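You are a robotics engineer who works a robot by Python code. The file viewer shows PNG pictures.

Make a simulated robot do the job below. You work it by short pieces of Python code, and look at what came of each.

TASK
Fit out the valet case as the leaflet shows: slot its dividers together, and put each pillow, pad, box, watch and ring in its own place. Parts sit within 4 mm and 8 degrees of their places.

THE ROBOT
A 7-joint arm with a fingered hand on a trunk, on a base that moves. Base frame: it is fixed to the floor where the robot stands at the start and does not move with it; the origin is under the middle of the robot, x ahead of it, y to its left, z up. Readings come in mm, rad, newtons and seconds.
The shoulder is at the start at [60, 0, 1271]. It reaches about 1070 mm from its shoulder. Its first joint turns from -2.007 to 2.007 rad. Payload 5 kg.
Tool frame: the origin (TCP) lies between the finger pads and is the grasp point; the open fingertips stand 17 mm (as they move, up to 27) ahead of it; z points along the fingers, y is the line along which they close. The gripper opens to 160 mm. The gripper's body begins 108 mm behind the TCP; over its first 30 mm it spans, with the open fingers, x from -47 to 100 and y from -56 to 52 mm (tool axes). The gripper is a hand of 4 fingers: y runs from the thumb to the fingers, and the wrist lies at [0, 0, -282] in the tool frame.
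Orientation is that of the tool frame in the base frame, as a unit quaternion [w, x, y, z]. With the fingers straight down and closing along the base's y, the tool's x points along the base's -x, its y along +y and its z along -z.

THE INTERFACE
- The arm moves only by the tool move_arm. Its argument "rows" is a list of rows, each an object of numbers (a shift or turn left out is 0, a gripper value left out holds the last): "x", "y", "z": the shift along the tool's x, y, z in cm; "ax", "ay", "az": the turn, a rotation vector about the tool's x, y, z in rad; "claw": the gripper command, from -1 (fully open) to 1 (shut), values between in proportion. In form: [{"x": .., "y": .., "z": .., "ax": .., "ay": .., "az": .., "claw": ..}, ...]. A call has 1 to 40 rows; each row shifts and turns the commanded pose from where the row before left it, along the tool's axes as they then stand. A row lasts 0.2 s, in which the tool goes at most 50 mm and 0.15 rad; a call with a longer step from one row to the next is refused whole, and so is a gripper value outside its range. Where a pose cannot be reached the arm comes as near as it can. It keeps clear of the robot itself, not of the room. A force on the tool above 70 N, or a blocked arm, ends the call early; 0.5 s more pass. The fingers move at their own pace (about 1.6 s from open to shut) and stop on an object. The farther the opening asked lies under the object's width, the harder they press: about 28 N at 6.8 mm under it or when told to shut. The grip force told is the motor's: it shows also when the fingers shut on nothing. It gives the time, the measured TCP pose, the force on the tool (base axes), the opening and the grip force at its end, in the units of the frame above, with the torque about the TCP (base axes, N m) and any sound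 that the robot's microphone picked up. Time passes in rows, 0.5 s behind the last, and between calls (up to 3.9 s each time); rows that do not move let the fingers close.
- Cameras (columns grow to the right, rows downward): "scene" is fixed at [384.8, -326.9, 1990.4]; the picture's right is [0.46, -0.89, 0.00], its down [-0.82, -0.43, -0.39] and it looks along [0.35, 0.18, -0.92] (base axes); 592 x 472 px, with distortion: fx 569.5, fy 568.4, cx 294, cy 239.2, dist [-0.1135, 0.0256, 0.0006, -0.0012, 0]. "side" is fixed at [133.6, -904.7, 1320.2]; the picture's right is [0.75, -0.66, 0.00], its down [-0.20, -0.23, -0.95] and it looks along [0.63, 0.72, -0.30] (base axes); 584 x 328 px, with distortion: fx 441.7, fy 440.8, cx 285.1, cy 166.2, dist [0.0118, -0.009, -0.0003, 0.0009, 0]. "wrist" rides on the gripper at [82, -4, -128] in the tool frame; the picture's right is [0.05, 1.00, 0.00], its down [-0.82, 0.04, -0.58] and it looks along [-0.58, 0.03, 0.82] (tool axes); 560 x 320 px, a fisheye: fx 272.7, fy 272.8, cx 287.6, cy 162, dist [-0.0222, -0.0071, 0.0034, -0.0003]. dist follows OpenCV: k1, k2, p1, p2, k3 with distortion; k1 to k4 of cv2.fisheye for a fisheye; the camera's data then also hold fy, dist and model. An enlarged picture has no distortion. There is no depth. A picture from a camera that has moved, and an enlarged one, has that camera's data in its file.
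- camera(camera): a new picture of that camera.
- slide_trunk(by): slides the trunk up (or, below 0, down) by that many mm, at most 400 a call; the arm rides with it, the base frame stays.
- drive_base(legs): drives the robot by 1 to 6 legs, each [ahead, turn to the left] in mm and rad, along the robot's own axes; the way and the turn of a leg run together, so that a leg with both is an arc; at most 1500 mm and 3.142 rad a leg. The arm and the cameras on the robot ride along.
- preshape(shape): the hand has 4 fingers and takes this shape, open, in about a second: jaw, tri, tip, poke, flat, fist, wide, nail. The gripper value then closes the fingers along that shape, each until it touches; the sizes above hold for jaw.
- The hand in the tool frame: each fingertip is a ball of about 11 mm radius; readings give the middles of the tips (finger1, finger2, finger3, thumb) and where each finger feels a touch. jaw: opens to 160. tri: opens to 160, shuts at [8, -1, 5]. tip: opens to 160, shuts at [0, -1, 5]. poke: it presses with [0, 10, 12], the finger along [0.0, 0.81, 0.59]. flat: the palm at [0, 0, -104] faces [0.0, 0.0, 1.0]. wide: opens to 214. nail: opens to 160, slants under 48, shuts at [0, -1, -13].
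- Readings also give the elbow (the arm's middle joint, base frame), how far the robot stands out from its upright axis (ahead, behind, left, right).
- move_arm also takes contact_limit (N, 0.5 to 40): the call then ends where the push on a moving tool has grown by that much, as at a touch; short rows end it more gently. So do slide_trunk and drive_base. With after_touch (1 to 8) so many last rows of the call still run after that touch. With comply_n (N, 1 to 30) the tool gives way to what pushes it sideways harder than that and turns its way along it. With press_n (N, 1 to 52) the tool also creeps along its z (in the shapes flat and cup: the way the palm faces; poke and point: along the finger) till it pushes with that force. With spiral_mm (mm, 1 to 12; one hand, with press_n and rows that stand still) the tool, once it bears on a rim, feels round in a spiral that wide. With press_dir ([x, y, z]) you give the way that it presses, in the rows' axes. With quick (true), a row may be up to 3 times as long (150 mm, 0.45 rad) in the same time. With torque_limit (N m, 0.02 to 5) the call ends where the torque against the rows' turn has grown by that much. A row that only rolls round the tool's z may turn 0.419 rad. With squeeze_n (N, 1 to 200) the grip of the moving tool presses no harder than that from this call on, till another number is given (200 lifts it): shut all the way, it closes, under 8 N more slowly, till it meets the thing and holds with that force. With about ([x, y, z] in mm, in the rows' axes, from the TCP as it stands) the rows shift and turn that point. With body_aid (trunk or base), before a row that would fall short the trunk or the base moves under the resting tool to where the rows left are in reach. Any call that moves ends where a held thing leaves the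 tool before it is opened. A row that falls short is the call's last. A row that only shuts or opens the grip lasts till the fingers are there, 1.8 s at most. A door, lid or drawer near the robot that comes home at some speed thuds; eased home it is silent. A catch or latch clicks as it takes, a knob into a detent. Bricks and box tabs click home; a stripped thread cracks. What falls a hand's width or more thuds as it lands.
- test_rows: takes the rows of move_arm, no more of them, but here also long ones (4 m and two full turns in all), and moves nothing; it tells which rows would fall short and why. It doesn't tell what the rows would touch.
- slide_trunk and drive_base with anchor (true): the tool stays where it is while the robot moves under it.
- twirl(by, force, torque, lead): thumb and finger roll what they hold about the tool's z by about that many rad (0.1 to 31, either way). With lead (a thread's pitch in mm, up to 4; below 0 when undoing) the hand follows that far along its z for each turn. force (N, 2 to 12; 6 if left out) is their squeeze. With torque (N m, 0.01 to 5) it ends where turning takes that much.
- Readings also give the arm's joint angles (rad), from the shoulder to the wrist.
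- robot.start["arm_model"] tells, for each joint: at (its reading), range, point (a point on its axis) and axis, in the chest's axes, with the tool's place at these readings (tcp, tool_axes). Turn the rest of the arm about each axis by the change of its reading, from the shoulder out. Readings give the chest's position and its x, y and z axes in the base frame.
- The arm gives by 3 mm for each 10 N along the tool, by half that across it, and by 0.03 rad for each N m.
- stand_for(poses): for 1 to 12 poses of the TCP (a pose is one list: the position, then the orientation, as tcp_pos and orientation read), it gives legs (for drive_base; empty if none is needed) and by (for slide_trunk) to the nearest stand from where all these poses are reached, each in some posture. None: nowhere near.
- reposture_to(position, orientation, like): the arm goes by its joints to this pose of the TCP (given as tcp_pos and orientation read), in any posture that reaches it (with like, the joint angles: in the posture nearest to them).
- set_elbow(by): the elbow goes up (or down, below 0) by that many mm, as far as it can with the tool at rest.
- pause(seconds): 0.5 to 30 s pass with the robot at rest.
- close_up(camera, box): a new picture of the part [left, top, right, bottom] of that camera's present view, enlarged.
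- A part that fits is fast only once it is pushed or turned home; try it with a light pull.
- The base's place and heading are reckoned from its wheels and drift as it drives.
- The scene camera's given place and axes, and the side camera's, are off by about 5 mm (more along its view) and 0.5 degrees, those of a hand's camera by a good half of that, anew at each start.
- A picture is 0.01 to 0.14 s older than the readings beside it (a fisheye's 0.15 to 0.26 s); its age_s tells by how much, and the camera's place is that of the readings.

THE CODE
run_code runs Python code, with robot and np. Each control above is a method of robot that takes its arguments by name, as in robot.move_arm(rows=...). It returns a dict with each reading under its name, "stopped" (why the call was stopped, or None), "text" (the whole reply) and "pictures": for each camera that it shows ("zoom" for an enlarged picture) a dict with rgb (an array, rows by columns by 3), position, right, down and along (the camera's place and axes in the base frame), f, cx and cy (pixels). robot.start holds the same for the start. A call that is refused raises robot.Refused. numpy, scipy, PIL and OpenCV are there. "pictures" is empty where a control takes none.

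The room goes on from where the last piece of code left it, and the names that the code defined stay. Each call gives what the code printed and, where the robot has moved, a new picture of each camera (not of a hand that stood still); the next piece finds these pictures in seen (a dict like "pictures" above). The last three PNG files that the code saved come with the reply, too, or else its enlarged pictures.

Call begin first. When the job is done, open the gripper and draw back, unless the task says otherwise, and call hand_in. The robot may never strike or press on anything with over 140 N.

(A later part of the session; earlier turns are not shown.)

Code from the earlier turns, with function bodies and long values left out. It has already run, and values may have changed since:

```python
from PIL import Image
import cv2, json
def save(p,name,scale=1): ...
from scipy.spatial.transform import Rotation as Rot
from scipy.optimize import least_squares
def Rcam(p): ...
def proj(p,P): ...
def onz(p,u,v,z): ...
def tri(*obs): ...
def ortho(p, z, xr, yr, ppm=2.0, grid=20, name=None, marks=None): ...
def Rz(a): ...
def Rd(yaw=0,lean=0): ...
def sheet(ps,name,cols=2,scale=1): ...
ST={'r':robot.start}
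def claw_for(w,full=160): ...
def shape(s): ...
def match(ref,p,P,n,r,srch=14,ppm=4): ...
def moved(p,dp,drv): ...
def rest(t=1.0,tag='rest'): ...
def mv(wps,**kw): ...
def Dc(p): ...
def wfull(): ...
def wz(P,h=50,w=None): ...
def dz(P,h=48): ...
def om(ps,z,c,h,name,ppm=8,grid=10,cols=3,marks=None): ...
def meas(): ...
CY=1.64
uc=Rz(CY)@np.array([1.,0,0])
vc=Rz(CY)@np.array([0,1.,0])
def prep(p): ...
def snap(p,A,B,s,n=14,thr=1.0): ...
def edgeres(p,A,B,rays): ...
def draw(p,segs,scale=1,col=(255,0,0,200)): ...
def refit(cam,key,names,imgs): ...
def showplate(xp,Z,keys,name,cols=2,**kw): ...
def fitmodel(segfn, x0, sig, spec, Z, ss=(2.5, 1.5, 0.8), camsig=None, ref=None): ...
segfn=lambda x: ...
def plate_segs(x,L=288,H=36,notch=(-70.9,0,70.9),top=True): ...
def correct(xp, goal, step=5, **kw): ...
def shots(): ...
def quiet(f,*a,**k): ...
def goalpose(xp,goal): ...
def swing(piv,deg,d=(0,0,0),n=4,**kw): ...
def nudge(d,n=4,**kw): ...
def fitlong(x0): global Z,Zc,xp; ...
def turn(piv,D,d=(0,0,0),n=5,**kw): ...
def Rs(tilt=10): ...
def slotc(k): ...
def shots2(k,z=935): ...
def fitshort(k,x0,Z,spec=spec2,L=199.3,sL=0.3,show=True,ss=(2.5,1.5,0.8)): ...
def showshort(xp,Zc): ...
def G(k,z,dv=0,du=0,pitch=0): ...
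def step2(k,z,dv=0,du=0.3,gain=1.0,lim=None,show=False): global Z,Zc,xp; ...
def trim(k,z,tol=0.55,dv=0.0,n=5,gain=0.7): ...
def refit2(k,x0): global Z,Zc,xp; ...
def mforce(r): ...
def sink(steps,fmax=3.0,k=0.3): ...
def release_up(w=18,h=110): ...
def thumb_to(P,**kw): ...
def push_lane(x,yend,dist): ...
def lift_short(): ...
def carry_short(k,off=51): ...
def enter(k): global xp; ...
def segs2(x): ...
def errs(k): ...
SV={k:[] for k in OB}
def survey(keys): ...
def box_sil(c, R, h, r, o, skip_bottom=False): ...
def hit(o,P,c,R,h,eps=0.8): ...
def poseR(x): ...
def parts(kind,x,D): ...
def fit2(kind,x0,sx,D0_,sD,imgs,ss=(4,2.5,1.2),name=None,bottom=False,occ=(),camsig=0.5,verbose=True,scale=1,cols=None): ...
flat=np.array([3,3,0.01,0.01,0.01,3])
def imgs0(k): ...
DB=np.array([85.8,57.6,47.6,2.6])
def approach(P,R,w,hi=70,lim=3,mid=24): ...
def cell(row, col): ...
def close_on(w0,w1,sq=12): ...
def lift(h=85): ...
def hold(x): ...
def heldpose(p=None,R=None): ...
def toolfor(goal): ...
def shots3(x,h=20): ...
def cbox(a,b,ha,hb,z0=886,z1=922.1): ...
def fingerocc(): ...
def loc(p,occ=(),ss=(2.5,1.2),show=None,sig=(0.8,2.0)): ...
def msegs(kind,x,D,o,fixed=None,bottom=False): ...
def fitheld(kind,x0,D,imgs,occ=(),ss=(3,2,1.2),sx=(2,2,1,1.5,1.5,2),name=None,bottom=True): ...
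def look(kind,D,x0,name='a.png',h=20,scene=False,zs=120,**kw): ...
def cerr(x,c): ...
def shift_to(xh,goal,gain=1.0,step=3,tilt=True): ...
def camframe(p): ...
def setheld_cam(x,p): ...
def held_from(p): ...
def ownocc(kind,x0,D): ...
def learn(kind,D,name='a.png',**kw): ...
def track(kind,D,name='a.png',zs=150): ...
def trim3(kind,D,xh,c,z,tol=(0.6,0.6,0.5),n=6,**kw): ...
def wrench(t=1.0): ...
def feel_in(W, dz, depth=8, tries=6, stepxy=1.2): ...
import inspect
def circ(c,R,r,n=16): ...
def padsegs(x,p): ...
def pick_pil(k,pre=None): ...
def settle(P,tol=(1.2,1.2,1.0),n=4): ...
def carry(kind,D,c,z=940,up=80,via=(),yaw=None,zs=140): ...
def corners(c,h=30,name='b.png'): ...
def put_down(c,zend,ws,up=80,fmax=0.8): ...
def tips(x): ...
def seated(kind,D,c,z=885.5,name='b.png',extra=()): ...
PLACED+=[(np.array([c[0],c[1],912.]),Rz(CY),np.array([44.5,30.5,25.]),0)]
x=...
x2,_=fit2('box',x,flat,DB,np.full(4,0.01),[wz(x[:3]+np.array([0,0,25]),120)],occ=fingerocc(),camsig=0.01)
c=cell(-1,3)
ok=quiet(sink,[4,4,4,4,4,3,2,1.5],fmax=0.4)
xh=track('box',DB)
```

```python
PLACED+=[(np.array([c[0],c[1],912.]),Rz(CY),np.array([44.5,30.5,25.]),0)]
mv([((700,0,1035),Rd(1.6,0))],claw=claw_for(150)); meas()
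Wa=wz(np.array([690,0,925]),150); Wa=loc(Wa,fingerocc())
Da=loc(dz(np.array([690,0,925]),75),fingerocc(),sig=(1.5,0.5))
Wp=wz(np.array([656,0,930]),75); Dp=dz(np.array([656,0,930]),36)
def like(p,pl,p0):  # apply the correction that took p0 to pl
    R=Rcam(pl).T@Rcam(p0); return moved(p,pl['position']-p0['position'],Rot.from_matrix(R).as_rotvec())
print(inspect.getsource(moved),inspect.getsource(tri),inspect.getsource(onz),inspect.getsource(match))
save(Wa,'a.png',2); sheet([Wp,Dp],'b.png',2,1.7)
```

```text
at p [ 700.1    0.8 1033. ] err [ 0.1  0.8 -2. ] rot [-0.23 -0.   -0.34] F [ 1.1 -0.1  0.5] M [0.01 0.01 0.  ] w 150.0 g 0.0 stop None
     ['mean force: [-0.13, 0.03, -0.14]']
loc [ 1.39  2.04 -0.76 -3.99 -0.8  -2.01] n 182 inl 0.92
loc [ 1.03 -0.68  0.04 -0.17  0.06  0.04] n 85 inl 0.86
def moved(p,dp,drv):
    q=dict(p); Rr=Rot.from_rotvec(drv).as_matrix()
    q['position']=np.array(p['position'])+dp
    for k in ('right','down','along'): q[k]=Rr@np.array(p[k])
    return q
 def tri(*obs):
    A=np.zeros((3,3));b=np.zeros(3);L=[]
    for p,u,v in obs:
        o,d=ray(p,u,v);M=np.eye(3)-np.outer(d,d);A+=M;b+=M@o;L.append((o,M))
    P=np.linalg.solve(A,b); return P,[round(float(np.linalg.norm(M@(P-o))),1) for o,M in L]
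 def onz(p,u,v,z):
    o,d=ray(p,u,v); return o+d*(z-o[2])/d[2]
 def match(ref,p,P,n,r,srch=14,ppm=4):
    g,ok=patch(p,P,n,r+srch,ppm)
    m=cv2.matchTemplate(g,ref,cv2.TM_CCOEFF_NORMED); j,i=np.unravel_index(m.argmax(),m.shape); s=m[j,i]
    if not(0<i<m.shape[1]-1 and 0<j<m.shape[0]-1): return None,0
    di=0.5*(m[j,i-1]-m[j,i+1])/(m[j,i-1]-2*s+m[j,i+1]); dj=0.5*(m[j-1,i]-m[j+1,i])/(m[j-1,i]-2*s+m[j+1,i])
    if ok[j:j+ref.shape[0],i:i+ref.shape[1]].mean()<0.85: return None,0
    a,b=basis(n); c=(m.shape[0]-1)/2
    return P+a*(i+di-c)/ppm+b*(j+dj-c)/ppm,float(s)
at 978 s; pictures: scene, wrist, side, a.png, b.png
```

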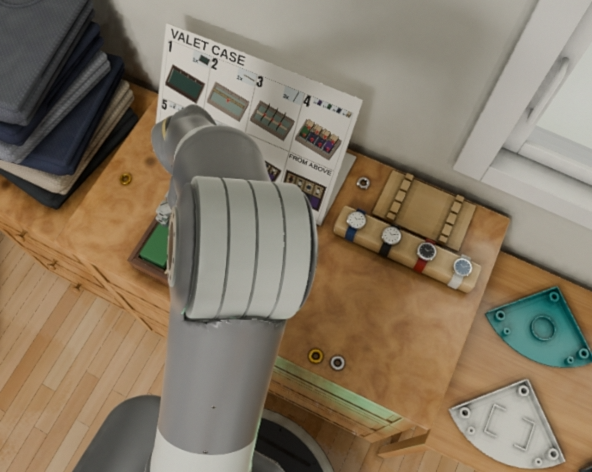

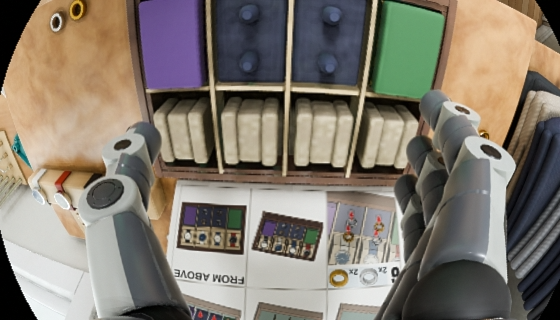

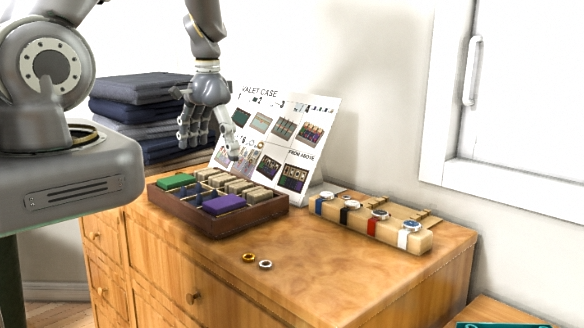

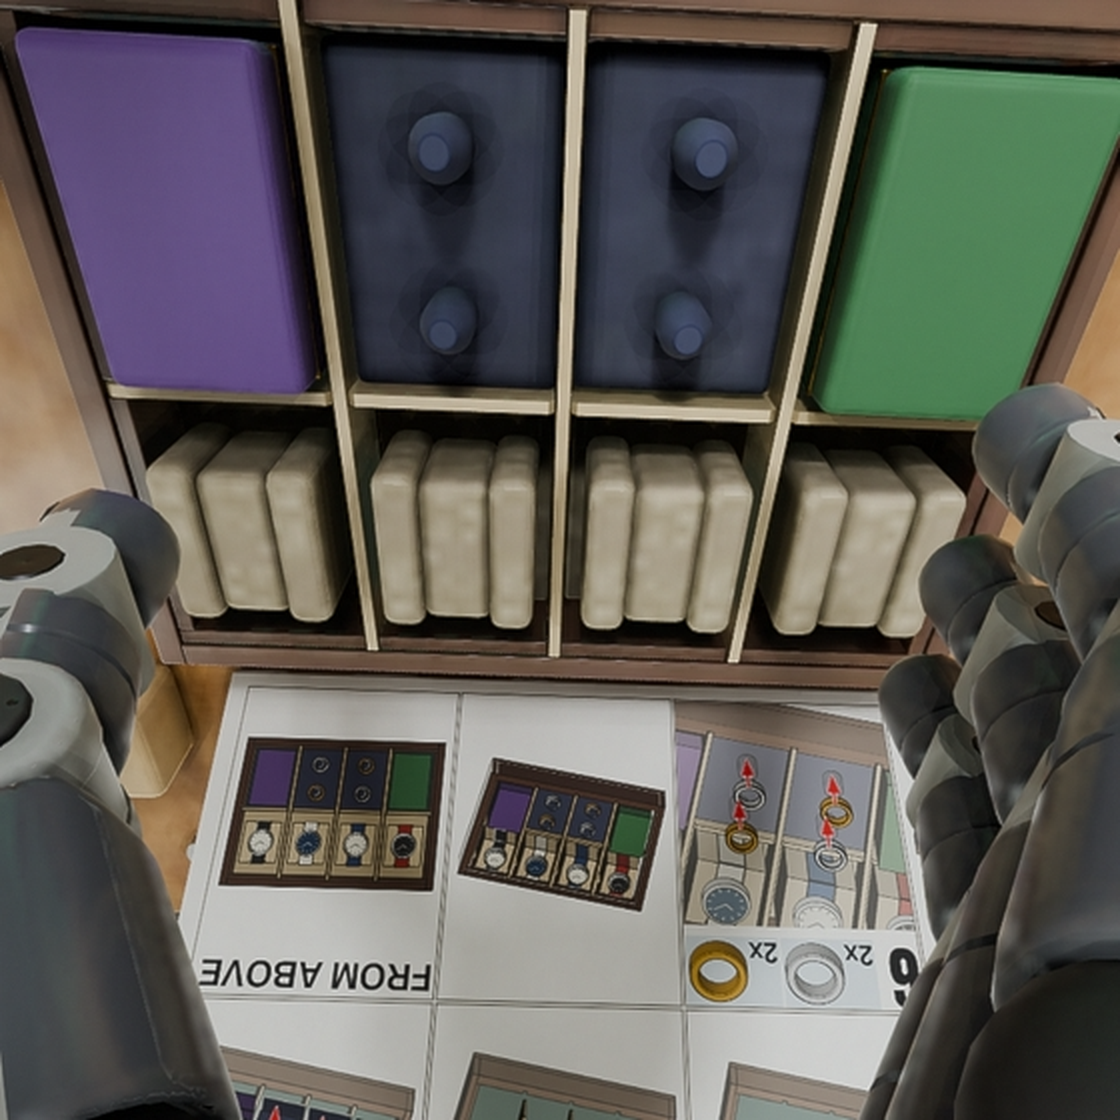

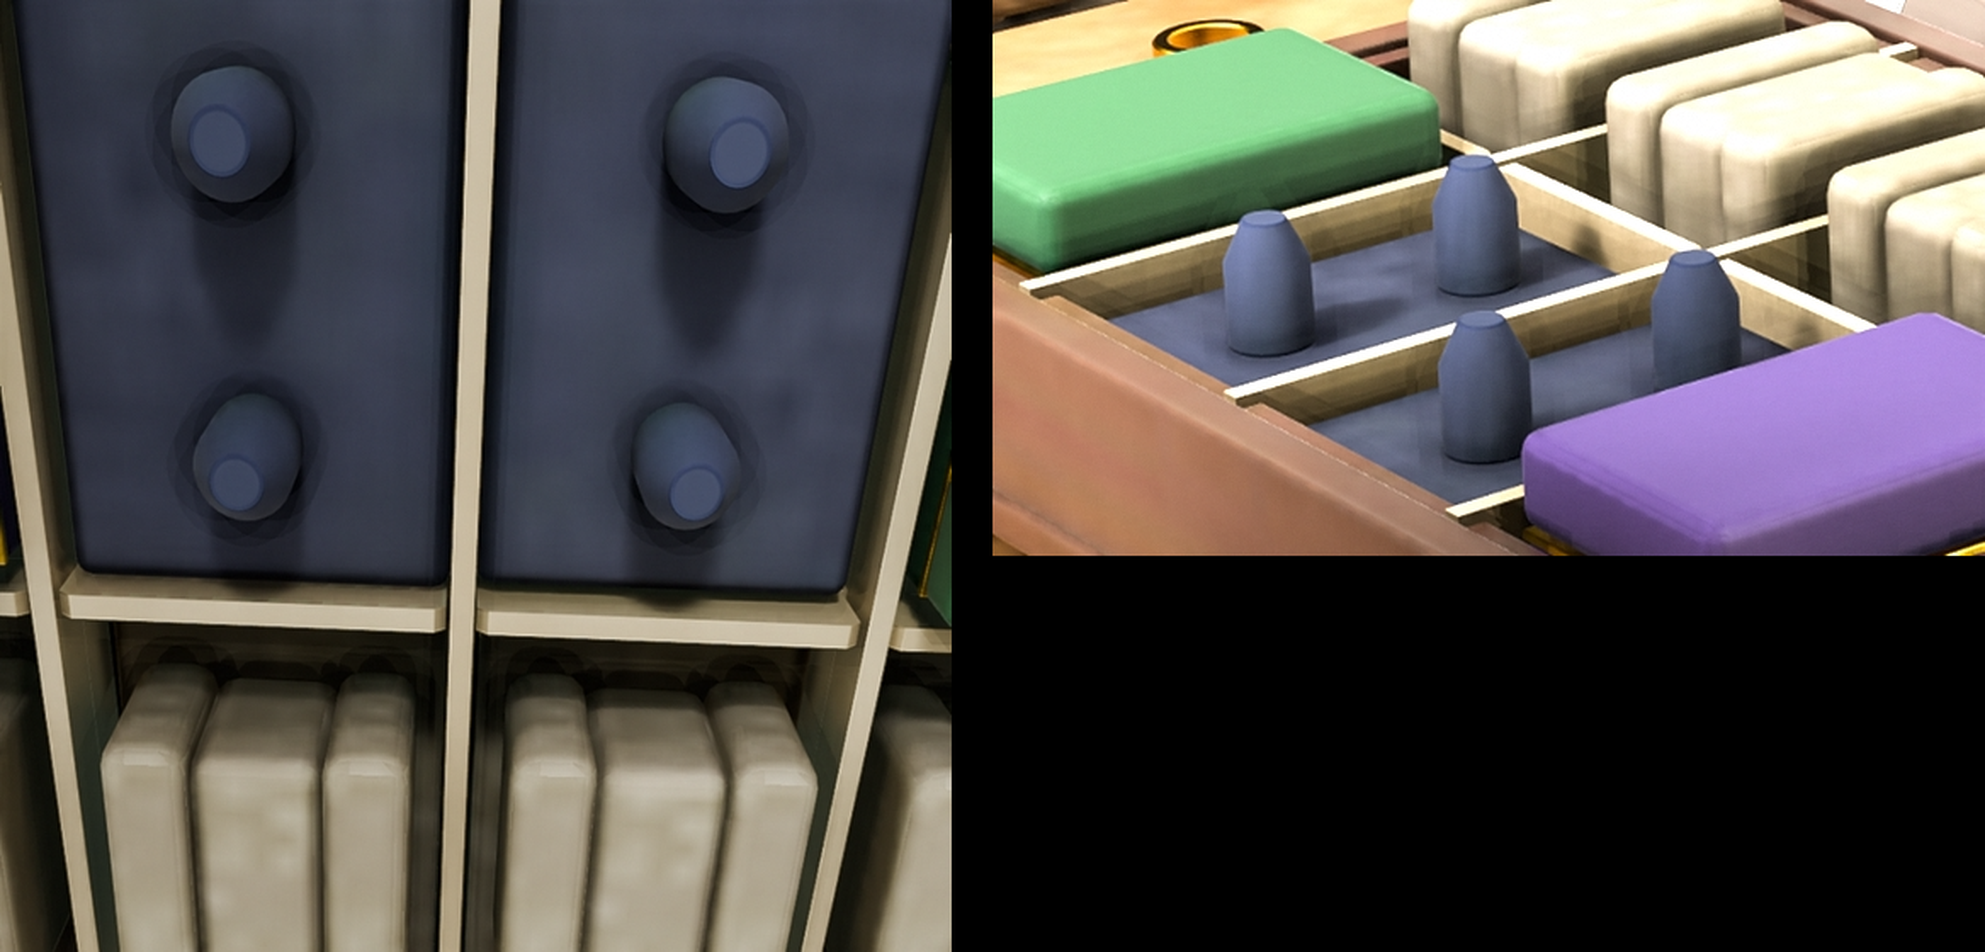

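```python
Wl=moved(Wp,np.array([1.39,2.04,-0.76]),np.array([-3.99,-0.8,-2.01])/1000); Dl=moved(Dp,np.array([1.03,-0.68,0.04]),np.array([-0.17,0.06,0.04])/1000)
f=lambda u,v,o=0:((u-o)/1.7-0.2,v/1.7-0.2)
PEG={}
for k,a,b in (('1f',(739,152),(1265,218)),('1b',(694,492),(1472,162)),('2f',(218,141),(1480,319)),('2b',(235,483),(1692,258))):
    P,e=tri((Wl,*f(*a)),(Dl,*f(*b,992.8))); PEG[k]=P; cc=cell(-1,int(k[0])); print(k,P,e,(P-cc)@uc,(P-cc)@vc, tri((Wp,*f(*a)),(Dp,*f(*b,992.8))))
ortho(Wa,935,(700,810),(-150,150),6,10,'a.png',marks=[[cell(1,i)] for i in range(4)]);
```

```text
1f [632.51  34.64 937.58] [0.3, 0.3] -22.4375851213951 -1.1657144234802925 (array([630.75,  33.59, 938.43]), [0.4, 0.4])
1b [676.29  35.67 937.68] [0.2, 0.2] 21.35345459630601 -1.3935891002101854 (array([674.51,  34.69, 938.52]), [0.4, 0.4])
2f [635.69 -34.1  937.55] [0.5, 0.5] -21.225739785522727 0.9257055434503636 (array([633.98, -35.08, 938.44]), [0.7, 0.7])
2b [679.69 -33.01 937.53] [0.3, 0.3] 22.791152099131935 0.7615794692409728 (array([677.92, -33.91, 938.42]), [0.5, 0.5])
at 978 s; pictures: a.png
```

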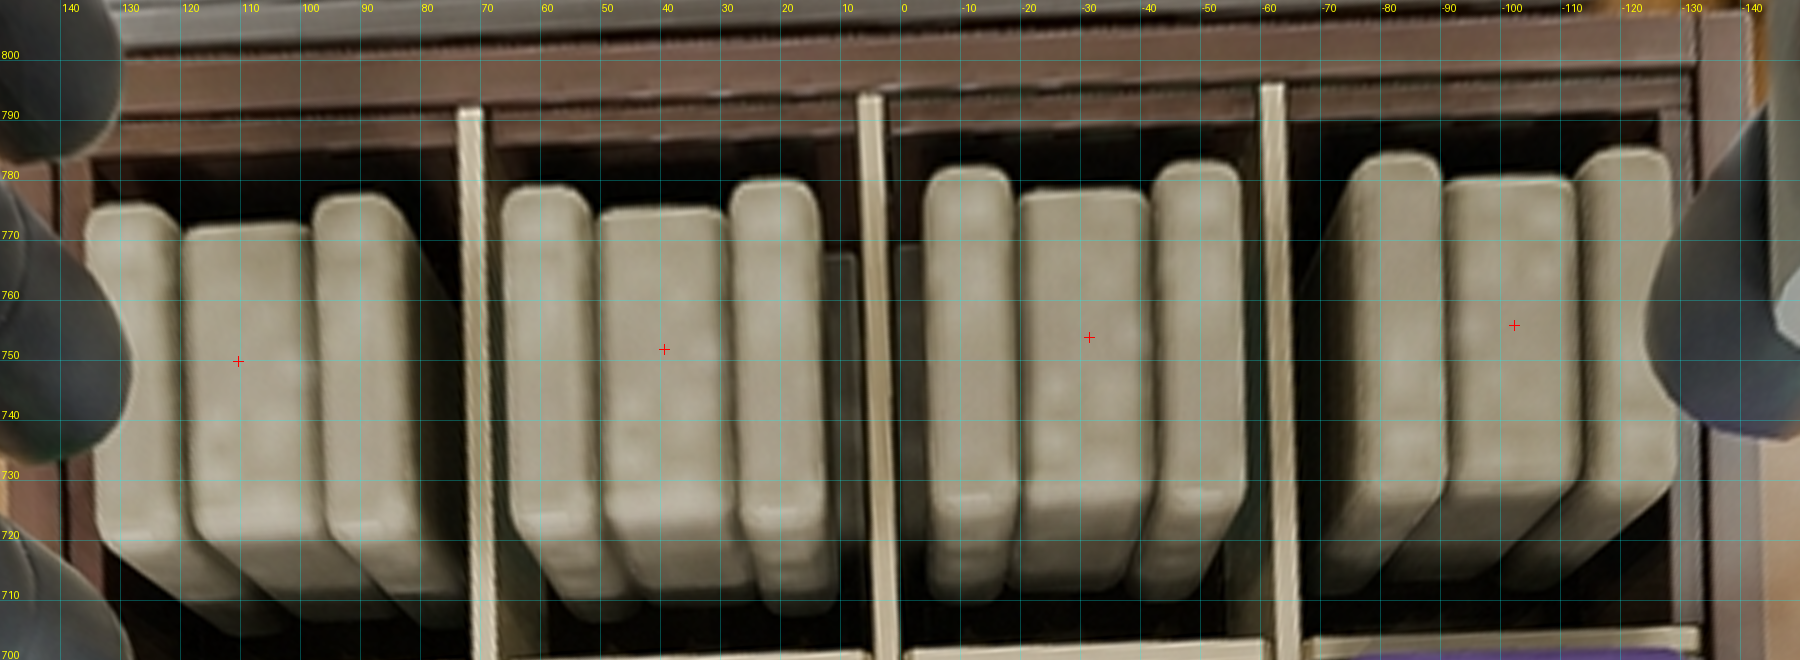

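```python
WD={'blue':np.array([885.7,-212.6,926.6]),'black':np.array([888.5,-291.0,926.6]),'red':np.array([891.4,-368.8,926.6]),'white':np.array([894.5,-446.9,926.6])}
mv([((780,-200,1035),Rd(-40,0)),((891,-345,1010),Rd(-88,1.5))],claw=claw_for(110)); meas()
P=WD['red']; A=wz(P-np.array([0,0,10]),75); A2=wz(WD['black']-np.array([0,0,10]),75); B=dz(P-np.array([0,0,15]),22); B2=dz(WD['white']-np.array([0,0,15]),24)
SV['wred']=[A]; SV['wblack']=[A2]
sheet([A,A2],'a.png',2,1.6); sheet([B,B2],'b.png',2,1.6)
```

```text
at p [ 892.2 -346.9 1008.4] err [ 1.2 -1.9 -1.6] rot [-0.38 -0.05  0.02] F [-1.4 -0.4 -0.9] M [ 0.   -0.01 -0.01] w 109.7 g 0.1 stop None
     ['mean force: [-0.05, 0.02, 0.16]']
at 982 s; pictures: scene, wrist, side, a.png, b.png
```

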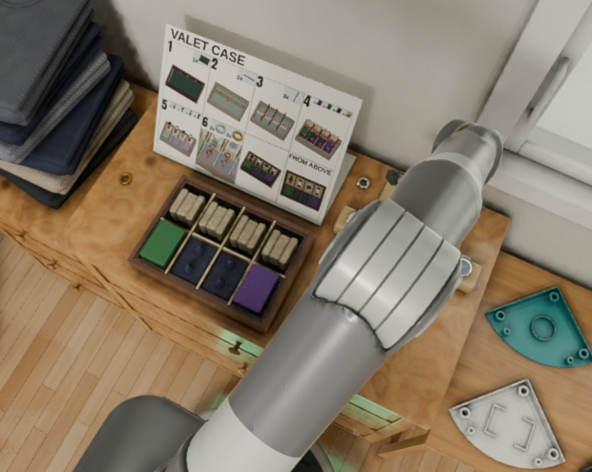

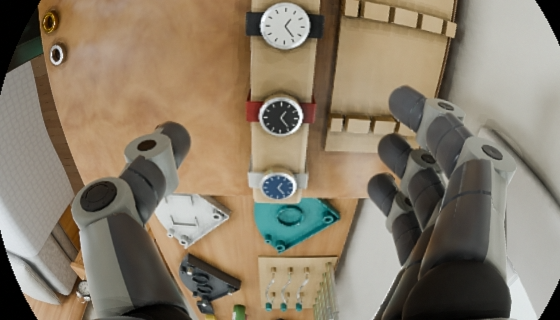

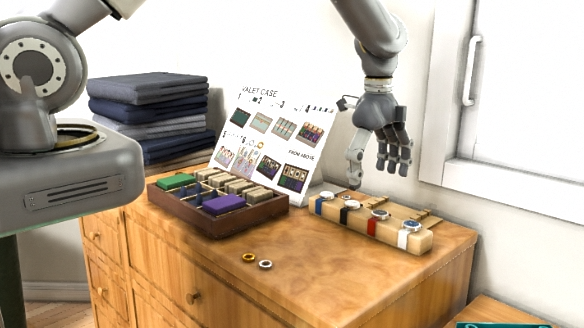

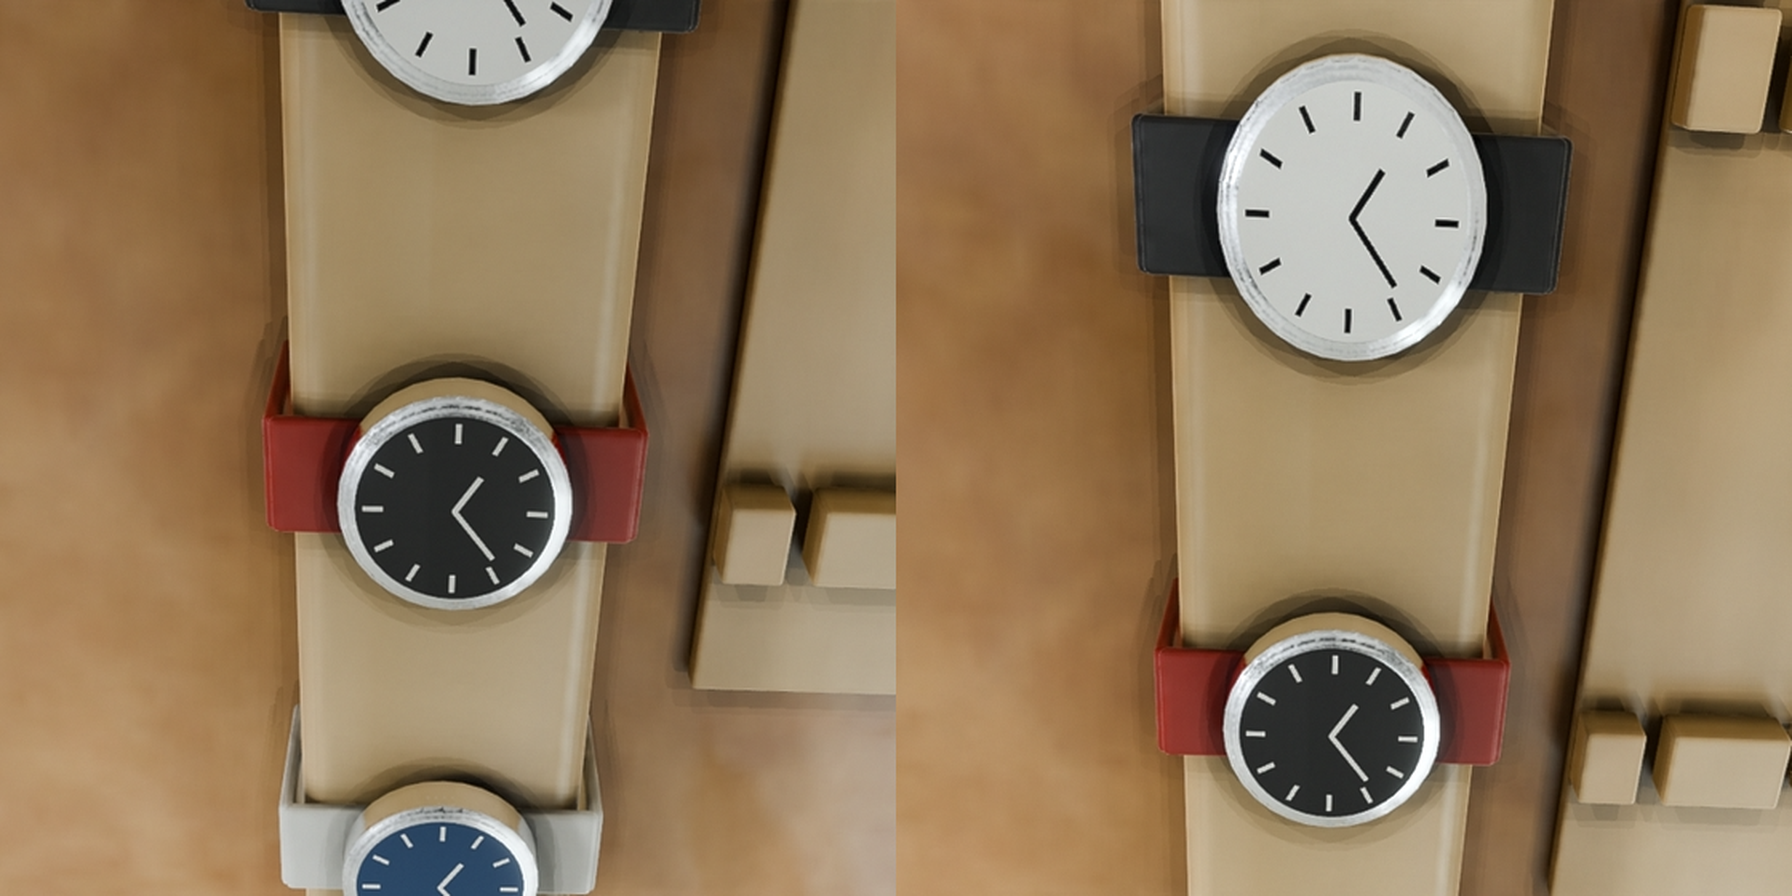

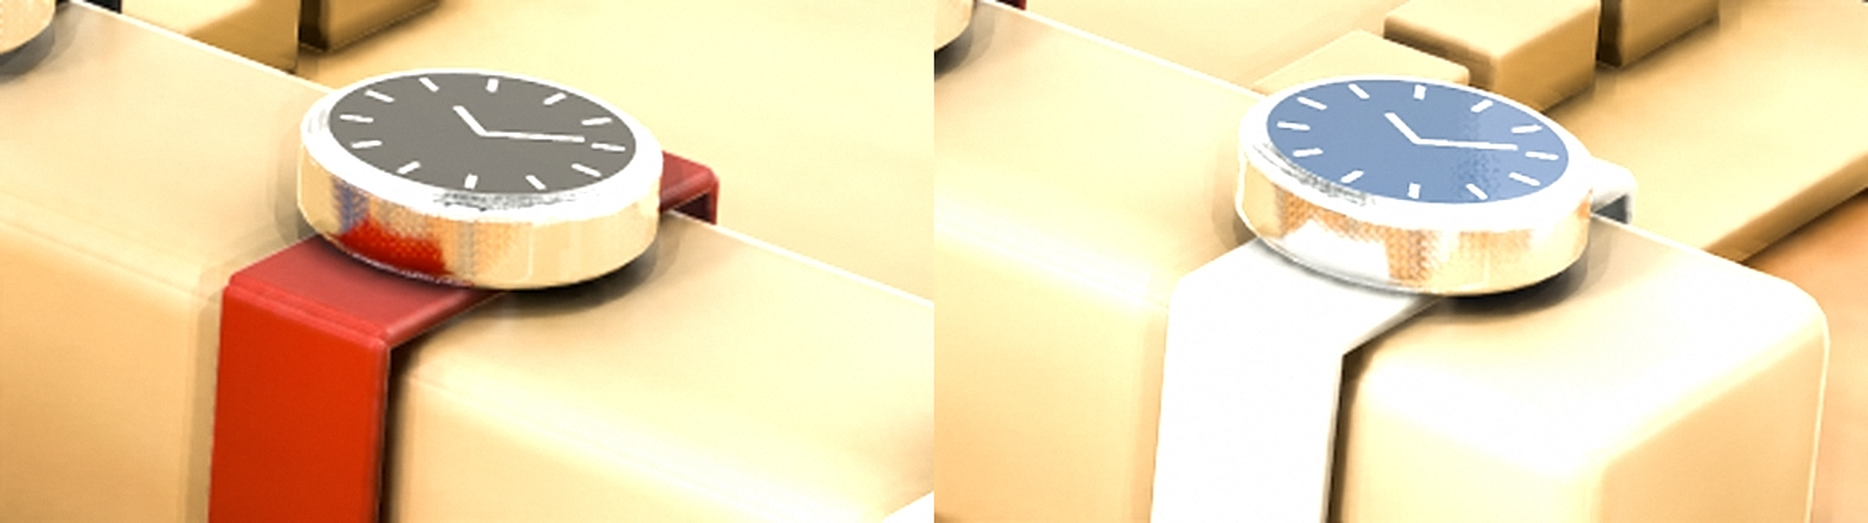

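```python
f=lambda u,v,o=0:((u-o)/1.6-0.2,v/1.6-0.2)
for k,a,b in (('dial',(455,512),(483,132)),('FL',(265,417),(225,280)),('FR',(268,530),(386,338)),('BR',(638,543),(717,178))):
    print(k,*tri((A,*f(*a)),(B,*f(*b))))
B3=dz(P-np.array([0,0,25]),36)
o1=om([A,A2],917,WD['red'],42,None,ppm=8,grid=5); o2=om([A2],917,WD['black'],42,None,ppm=8,grid=5)
sheet([o1[0],o2[0]],'a.png',2); save(B3,'b.png',2)
```

```text
dial [ 891.62 -369.21  926.61] [0.2, 0.2]
FL [ 860.95 -360.1   915.79] [0.2, 0.2]
FR [ 861.42 -380.07  916.  ] [0.4, 0.4]
BR [ 922.92 -378.04  915.27] [0.3, 0.3]
at 982 s; pictures: a.png, b.png
```

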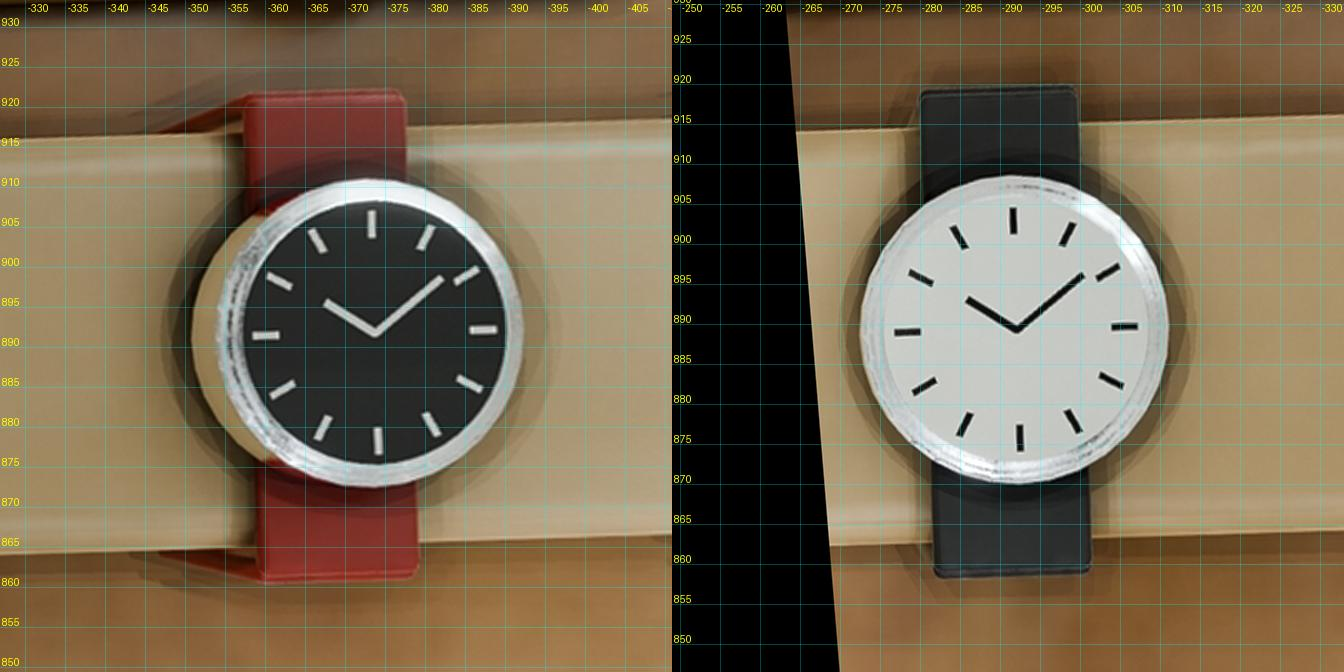

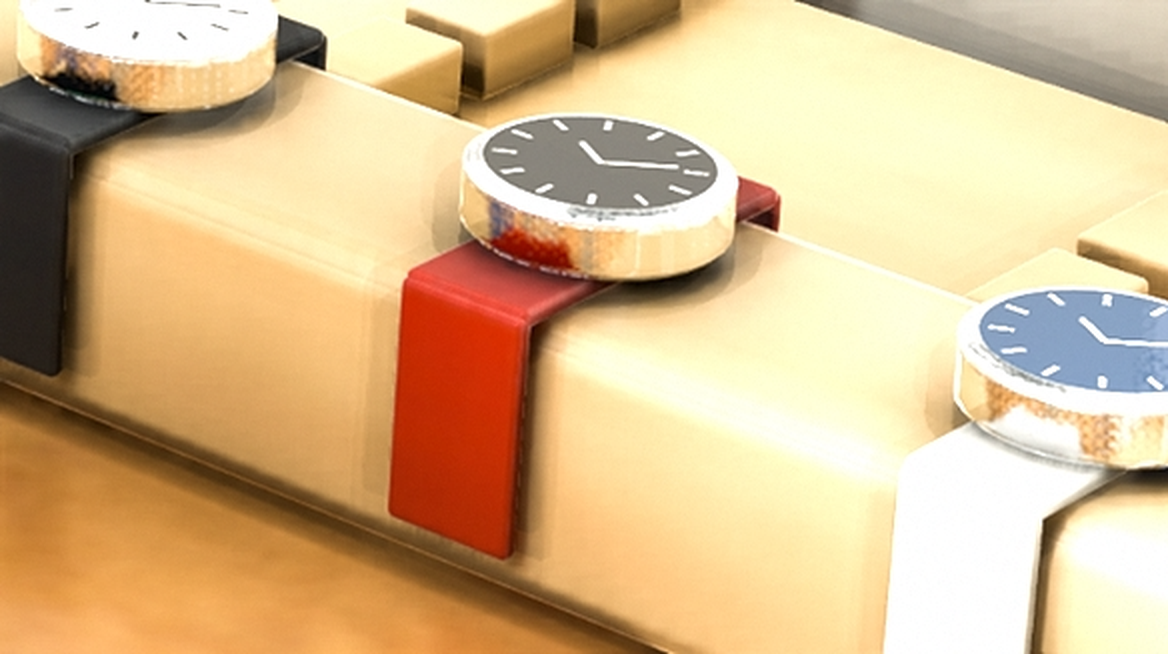

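```python
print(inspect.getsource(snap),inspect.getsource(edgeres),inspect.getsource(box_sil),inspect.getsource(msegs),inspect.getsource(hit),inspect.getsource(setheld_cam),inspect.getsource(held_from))
shape('tip'); meas()
sheet([wfull(),dz(ST['mp']+np.array([30,0,30]),70)],'a.png',2,1.5)
```

```text
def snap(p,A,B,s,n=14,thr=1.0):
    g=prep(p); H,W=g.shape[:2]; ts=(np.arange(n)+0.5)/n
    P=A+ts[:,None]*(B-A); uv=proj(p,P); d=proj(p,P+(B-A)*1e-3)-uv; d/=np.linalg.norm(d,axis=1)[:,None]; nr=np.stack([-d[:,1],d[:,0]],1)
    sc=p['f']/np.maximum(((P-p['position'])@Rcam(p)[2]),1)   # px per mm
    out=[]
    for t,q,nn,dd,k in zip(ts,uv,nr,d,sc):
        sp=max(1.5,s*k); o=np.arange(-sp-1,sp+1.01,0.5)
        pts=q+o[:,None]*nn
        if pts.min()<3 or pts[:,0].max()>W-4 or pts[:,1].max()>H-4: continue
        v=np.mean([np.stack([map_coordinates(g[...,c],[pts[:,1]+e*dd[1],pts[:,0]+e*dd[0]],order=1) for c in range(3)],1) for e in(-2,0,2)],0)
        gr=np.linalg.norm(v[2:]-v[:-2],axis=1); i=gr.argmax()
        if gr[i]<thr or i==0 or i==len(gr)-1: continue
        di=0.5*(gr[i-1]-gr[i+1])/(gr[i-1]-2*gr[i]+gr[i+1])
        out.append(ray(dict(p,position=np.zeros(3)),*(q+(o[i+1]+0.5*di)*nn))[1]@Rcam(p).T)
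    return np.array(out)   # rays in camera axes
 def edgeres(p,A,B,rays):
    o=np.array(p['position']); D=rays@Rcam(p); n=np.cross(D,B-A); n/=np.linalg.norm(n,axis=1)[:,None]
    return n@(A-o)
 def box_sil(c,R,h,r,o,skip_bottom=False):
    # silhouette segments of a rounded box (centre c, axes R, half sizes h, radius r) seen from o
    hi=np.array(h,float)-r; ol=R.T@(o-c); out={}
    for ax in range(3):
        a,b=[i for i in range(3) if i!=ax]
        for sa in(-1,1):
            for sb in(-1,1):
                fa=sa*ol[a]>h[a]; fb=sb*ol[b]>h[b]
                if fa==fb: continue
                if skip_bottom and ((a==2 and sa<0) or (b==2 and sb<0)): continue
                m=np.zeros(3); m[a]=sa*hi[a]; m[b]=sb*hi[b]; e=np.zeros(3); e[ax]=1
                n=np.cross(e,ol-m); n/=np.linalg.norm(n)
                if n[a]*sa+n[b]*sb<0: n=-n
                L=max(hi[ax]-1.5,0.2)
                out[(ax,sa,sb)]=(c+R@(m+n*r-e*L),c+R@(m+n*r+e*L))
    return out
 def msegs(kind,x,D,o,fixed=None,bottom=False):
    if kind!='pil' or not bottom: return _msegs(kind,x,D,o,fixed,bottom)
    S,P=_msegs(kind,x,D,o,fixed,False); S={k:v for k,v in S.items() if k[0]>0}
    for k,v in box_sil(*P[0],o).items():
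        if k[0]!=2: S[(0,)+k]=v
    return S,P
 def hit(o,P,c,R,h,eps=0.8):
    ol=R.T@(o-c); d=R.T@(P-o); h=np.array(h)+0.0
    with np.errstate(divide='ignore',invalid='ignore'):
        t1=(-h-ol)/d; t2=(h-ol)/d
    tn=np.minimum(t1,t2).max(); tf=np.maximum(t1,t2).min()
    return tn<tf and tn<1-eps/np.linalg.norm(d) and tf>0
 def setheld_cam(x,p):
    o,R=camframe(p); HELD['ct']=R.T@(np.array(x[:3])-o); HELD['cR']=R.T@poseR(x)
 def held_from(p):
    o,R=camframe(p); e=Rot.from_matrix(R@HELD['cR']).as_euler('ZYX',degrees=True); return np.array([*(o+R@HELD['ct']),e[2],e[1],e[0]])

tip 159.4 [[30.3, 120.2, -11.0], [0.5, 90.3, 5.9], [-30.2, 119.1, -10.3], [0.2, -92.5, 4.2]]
at 983 s; pictures: scene, wrist, side, a.png
```

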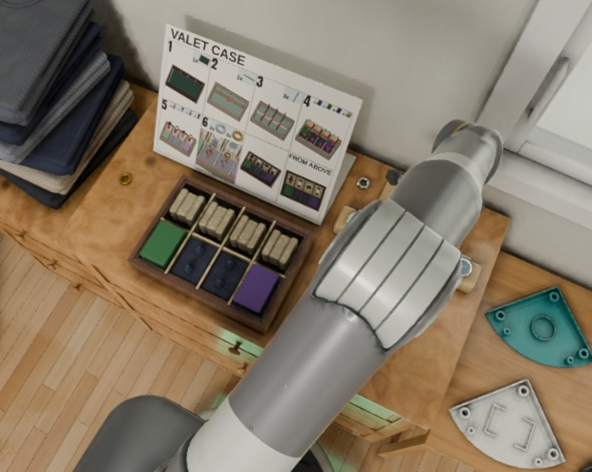

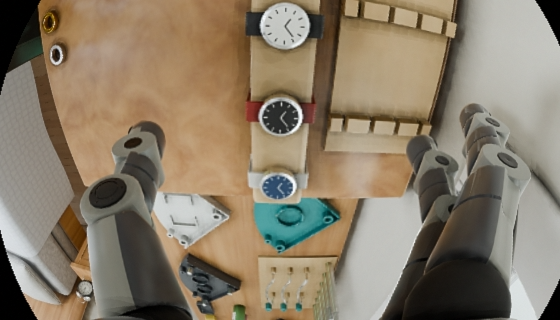

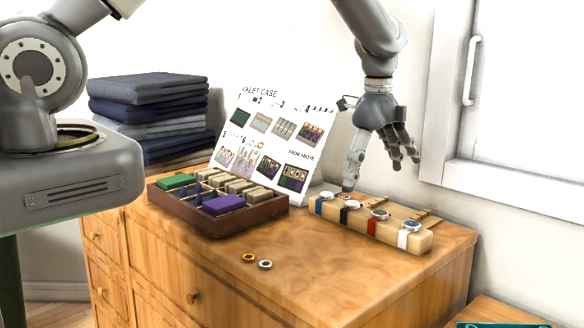

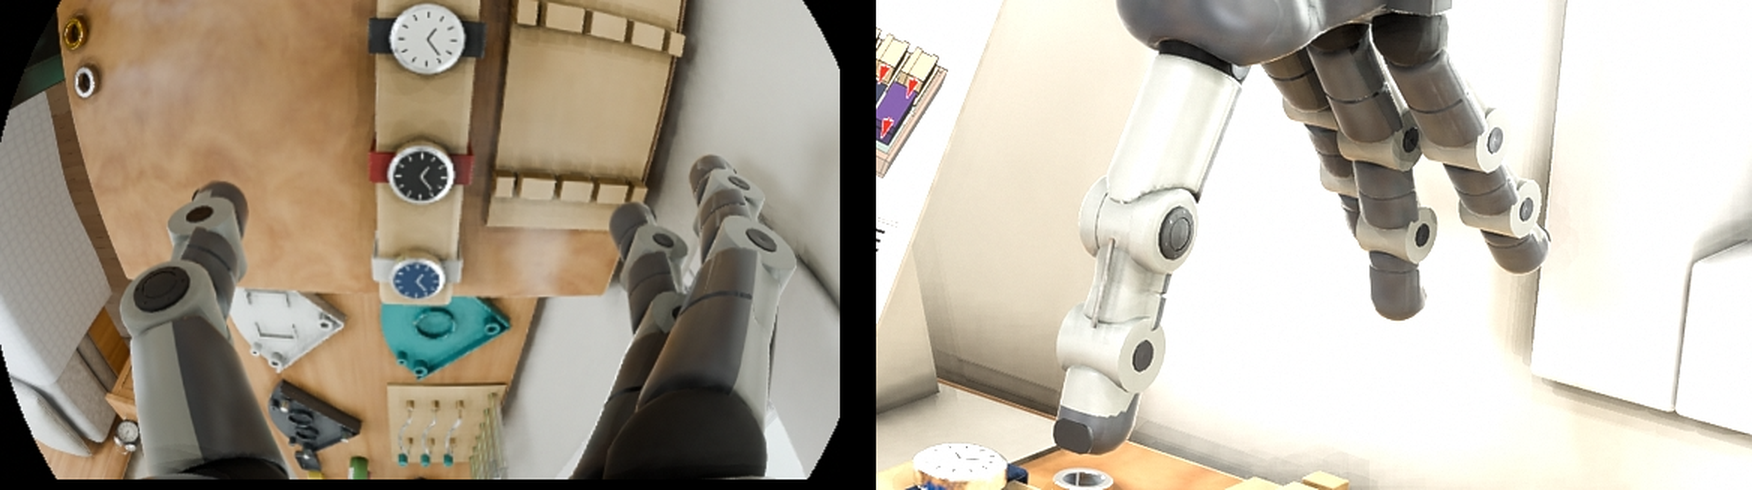

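```python
DW=np.array([61.5,20.0,2.3,35.0,10.4,12.95])  # span,width,thick,leg,dial height,tick radius
def wparts(x,D=DW):
    R=poseR(x); o=np.array(x[:3]); B=lambda c,h,r:(o+R@np.array(c,float),R,np.array(h,float),r)
    return [B((0,0,-D[2]/2),(D[0]/2,D[1]/2,D[2]/2),0.6)]+[B((s*(D[0]-D[2])/2,0,-D[3]/2),(D[2]/2,D[1]/2,D[3]/2),0.6) for s in(-1,1)]
def wocc(x): return [(np.array(x[:3])+poseR(x)@np.array([0,0,5.2]),poseR(x),np.array([18.5,18.5,5.5]),0)]
def wsegs(x,o,D=DW):
    S={}
    for i,b in enumerate(wparts(x,D)):
        for k,v in box_sil(*b,o).items():
            if np.linalg.norm(v[1]-v[0])>5: S[(i,)+k]=v
    return S
def tickpts(x,D=DW):
    t=np.arange(12)*np.pi/6; return np.array(x[:3])+np.stack([D[5]*np.cos(t),D[5]*np.sin(t),np.full(12,D[4])],1)@poseR(x).T
def dialpatch(p,x,h=22,ppm=6):
    g=np.arange(-h,h+1e-6,1/ppm); X,Y=np.meshgrid(g,g,indexing='ij')
    P=np.array(x[:3])+np.stack([X.ravel(),Y.ravel(),np.full(X.size,DW[4])],1)@poseR(x).T
    uv=proj(p,P).astype(np.float32); im=cv2.remap(np.asarray(p['rgb']).astype(np.float32).mean(2),uv[:,0].reshape(X.shape),uv[:,1].reshape(X.shape),cv2.INTER_LINEAR)
    return im,X,Y
def findticks(p,x):
    im,X,Y=dialpatch(p,x); hp=im-cv2.medianBlur(im.astype(np.uint8),21); ppm=6
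    T=np.zeros((181,181),np.float32)
    for t in np.arange(12)*np.pi/6:
        cv2.line(T,(int(round(16*(90+11.4*6*np.sin(t)))),int(round(16*(90+11.4*6*np.cos(t))))),(int(round(16*(90+14.5*6*np.sin(t)))),int(round(16*(90+14.5*6*np.cos(t))))),1,5,cv2.LINE_8,4)
    T=cv2.GaussianBlur(T,(0,0),1.5); m=cv2.matchTemplate(hp.astype(np.float32),T,cv2.TM_CCORR_NORMED)
    j,i=np.unravel_index(np.abs(m).argmax(),m.shape); sg=np.sign(m[j,i]); c0=np.array([X[j+90,i+90],Y[j+90,i+90]]); out=[]
    for k,t in enumerate(np.arange(12)*np.pi/6):
        e=np.array([np.cos(t),np.sin(t)]); a=(X-c0[0])*e[0]+(Y-c0[1])*e[1]; b=-(X-c0[0])*e[1]+(Y-c0[1])*e[0]
        M=(a>10.9)&(a<15.0)&(np.abs(b)<1.8); w=np.clip(sg*hp[M]-0.3*np.max(sg*hp[M]),0,None)
        if w.sum()<=0 or np.max(sg*hp[M])<12: continue
        q=np.array([(X[M]*w).sum(),(Y[M]*w).sum()])/w.sum(); P=np.array(x[:3])+poseR(x)@np.array([q[0],q[1],DW[4]])
        d=P-p['position']; out.append((k,d/np.linalg.norm(d)))
    return out,abs(m[j,i])
def fitw(x0,imgs,sx=(3,3,1.5,1.5,1.5,3),occ=(),ss=(2.0,1.2),name=None,edges=True,wt=None):
    x0=np.array(x0,float); x=x0.copy(); sx=np.array(sx,float); ed=[]; tk=[]; wt=wt or [1.0]+[0.4]*(len(imgs)-1)
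    for p in imgs: prep(p)
    def rs(x):
        out=[]; TP=tickpts(x); cache={}
        for j,k,d in tk:
            v=TP[k]-imgs[j]['position']; out.append((v-d*(v@d))/0.25*wt[j])
        for j,k,A0,B0,ra in ed:
            if j not in cache: cache[j]=wsegs(x,imgs[j]['position'])
            out.append(edgeres(imgs[j],*cache[j].get(k,(A0,B0)),ra)/0.35*wt[j])
        return np.concatenate(out+[(x-x0)/sx])
    sc=[]
    for s in (None,)+tuple(ss):
        ed.clear(); tk.clear(); used=[[] for p in imgs]; sc=[]
        for j,p in enumerate(imgs):
            o,q=findticks(p,x); sc.append(round(float(q),2))
            if q>0.3: tk.extend((j,k,d) for k,d in o)
            if s is None or not edges: continue
            Pp=wparts(x)
            for k,(A,B) in wsegs(x,p['position']).items():
                m=max(1,int(np.linalg.norm(B-A)/5)); ra=[]
                o2=list(occ)+wocc(x)+[(c,R,h+0.2,0) for i,(c,R,h,r) in enumerate(Pp) if i!=k[0]]
                for t in range(m):
                    a,b=A+(B-A)*t/m,A+(B-A)*(t+1)/m
                    if any(hit(p['position'],q,c,R,h) for c,R,h,_ in o2 for q in (a,b)): continue
                    r_=snap(p,a,b,s,n=2,thr=2.5)
                    if len(r_): ra.append(r_); used[j].append((a,b))
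                if ra: ed.append((j,k,A,B,np.concatenate(ra)))
        x=least_squares(rs,x,loss='cauchy',f_scale=1.5,max_nfev=20).x
    r=rs(x)[:-6]; print('watch',x,'ticks',len(tk),sc,'edges',[len(u) for u in used],'inl',round(float((abs(r)<1.7).mean()),2))
    if name: sheet([draw(p,list(wsegs(x,p['position']).values())+circ(np.array(x[:3])+poseR(x)@np.array([0,0,DW[4]]),poseR(x),DW[5],12)) for p in imgs],name,len(imgs),1.4)
    return x
ROLL=[(np.array([890.,-330,893]),Rz(2.2),np.array([26.3,158,20.8]),0)]
flatw=(3,3,1,0.01,0.01,3)
PW={}
PW['red']=fitw([891.4,-368.8,916.2,0,0,2.2],[A,B3],sx=flatw,occ=ROLL,name='a.png')
PW['black']=fitw([888.5,-291,916.2,0,0,2.2],[A2,dz(WD['black']-np.array([0,0,15]),30)],sx=flatw,occ=ROLL,name='b.png')
```

```text
watch [ 891.41 -369.08  915.99   -0.      0.      1.62] ticks 24 [0.7, 0.75] edges [19, 15] inl 0.97
watch [ 889.07 -291.    916.2    -0.     -0.      1.97] ticks 24 [0.68, 0.66] edges [23, 22] inl 0.94
at 983 s; pictures: a.png, b.png
```

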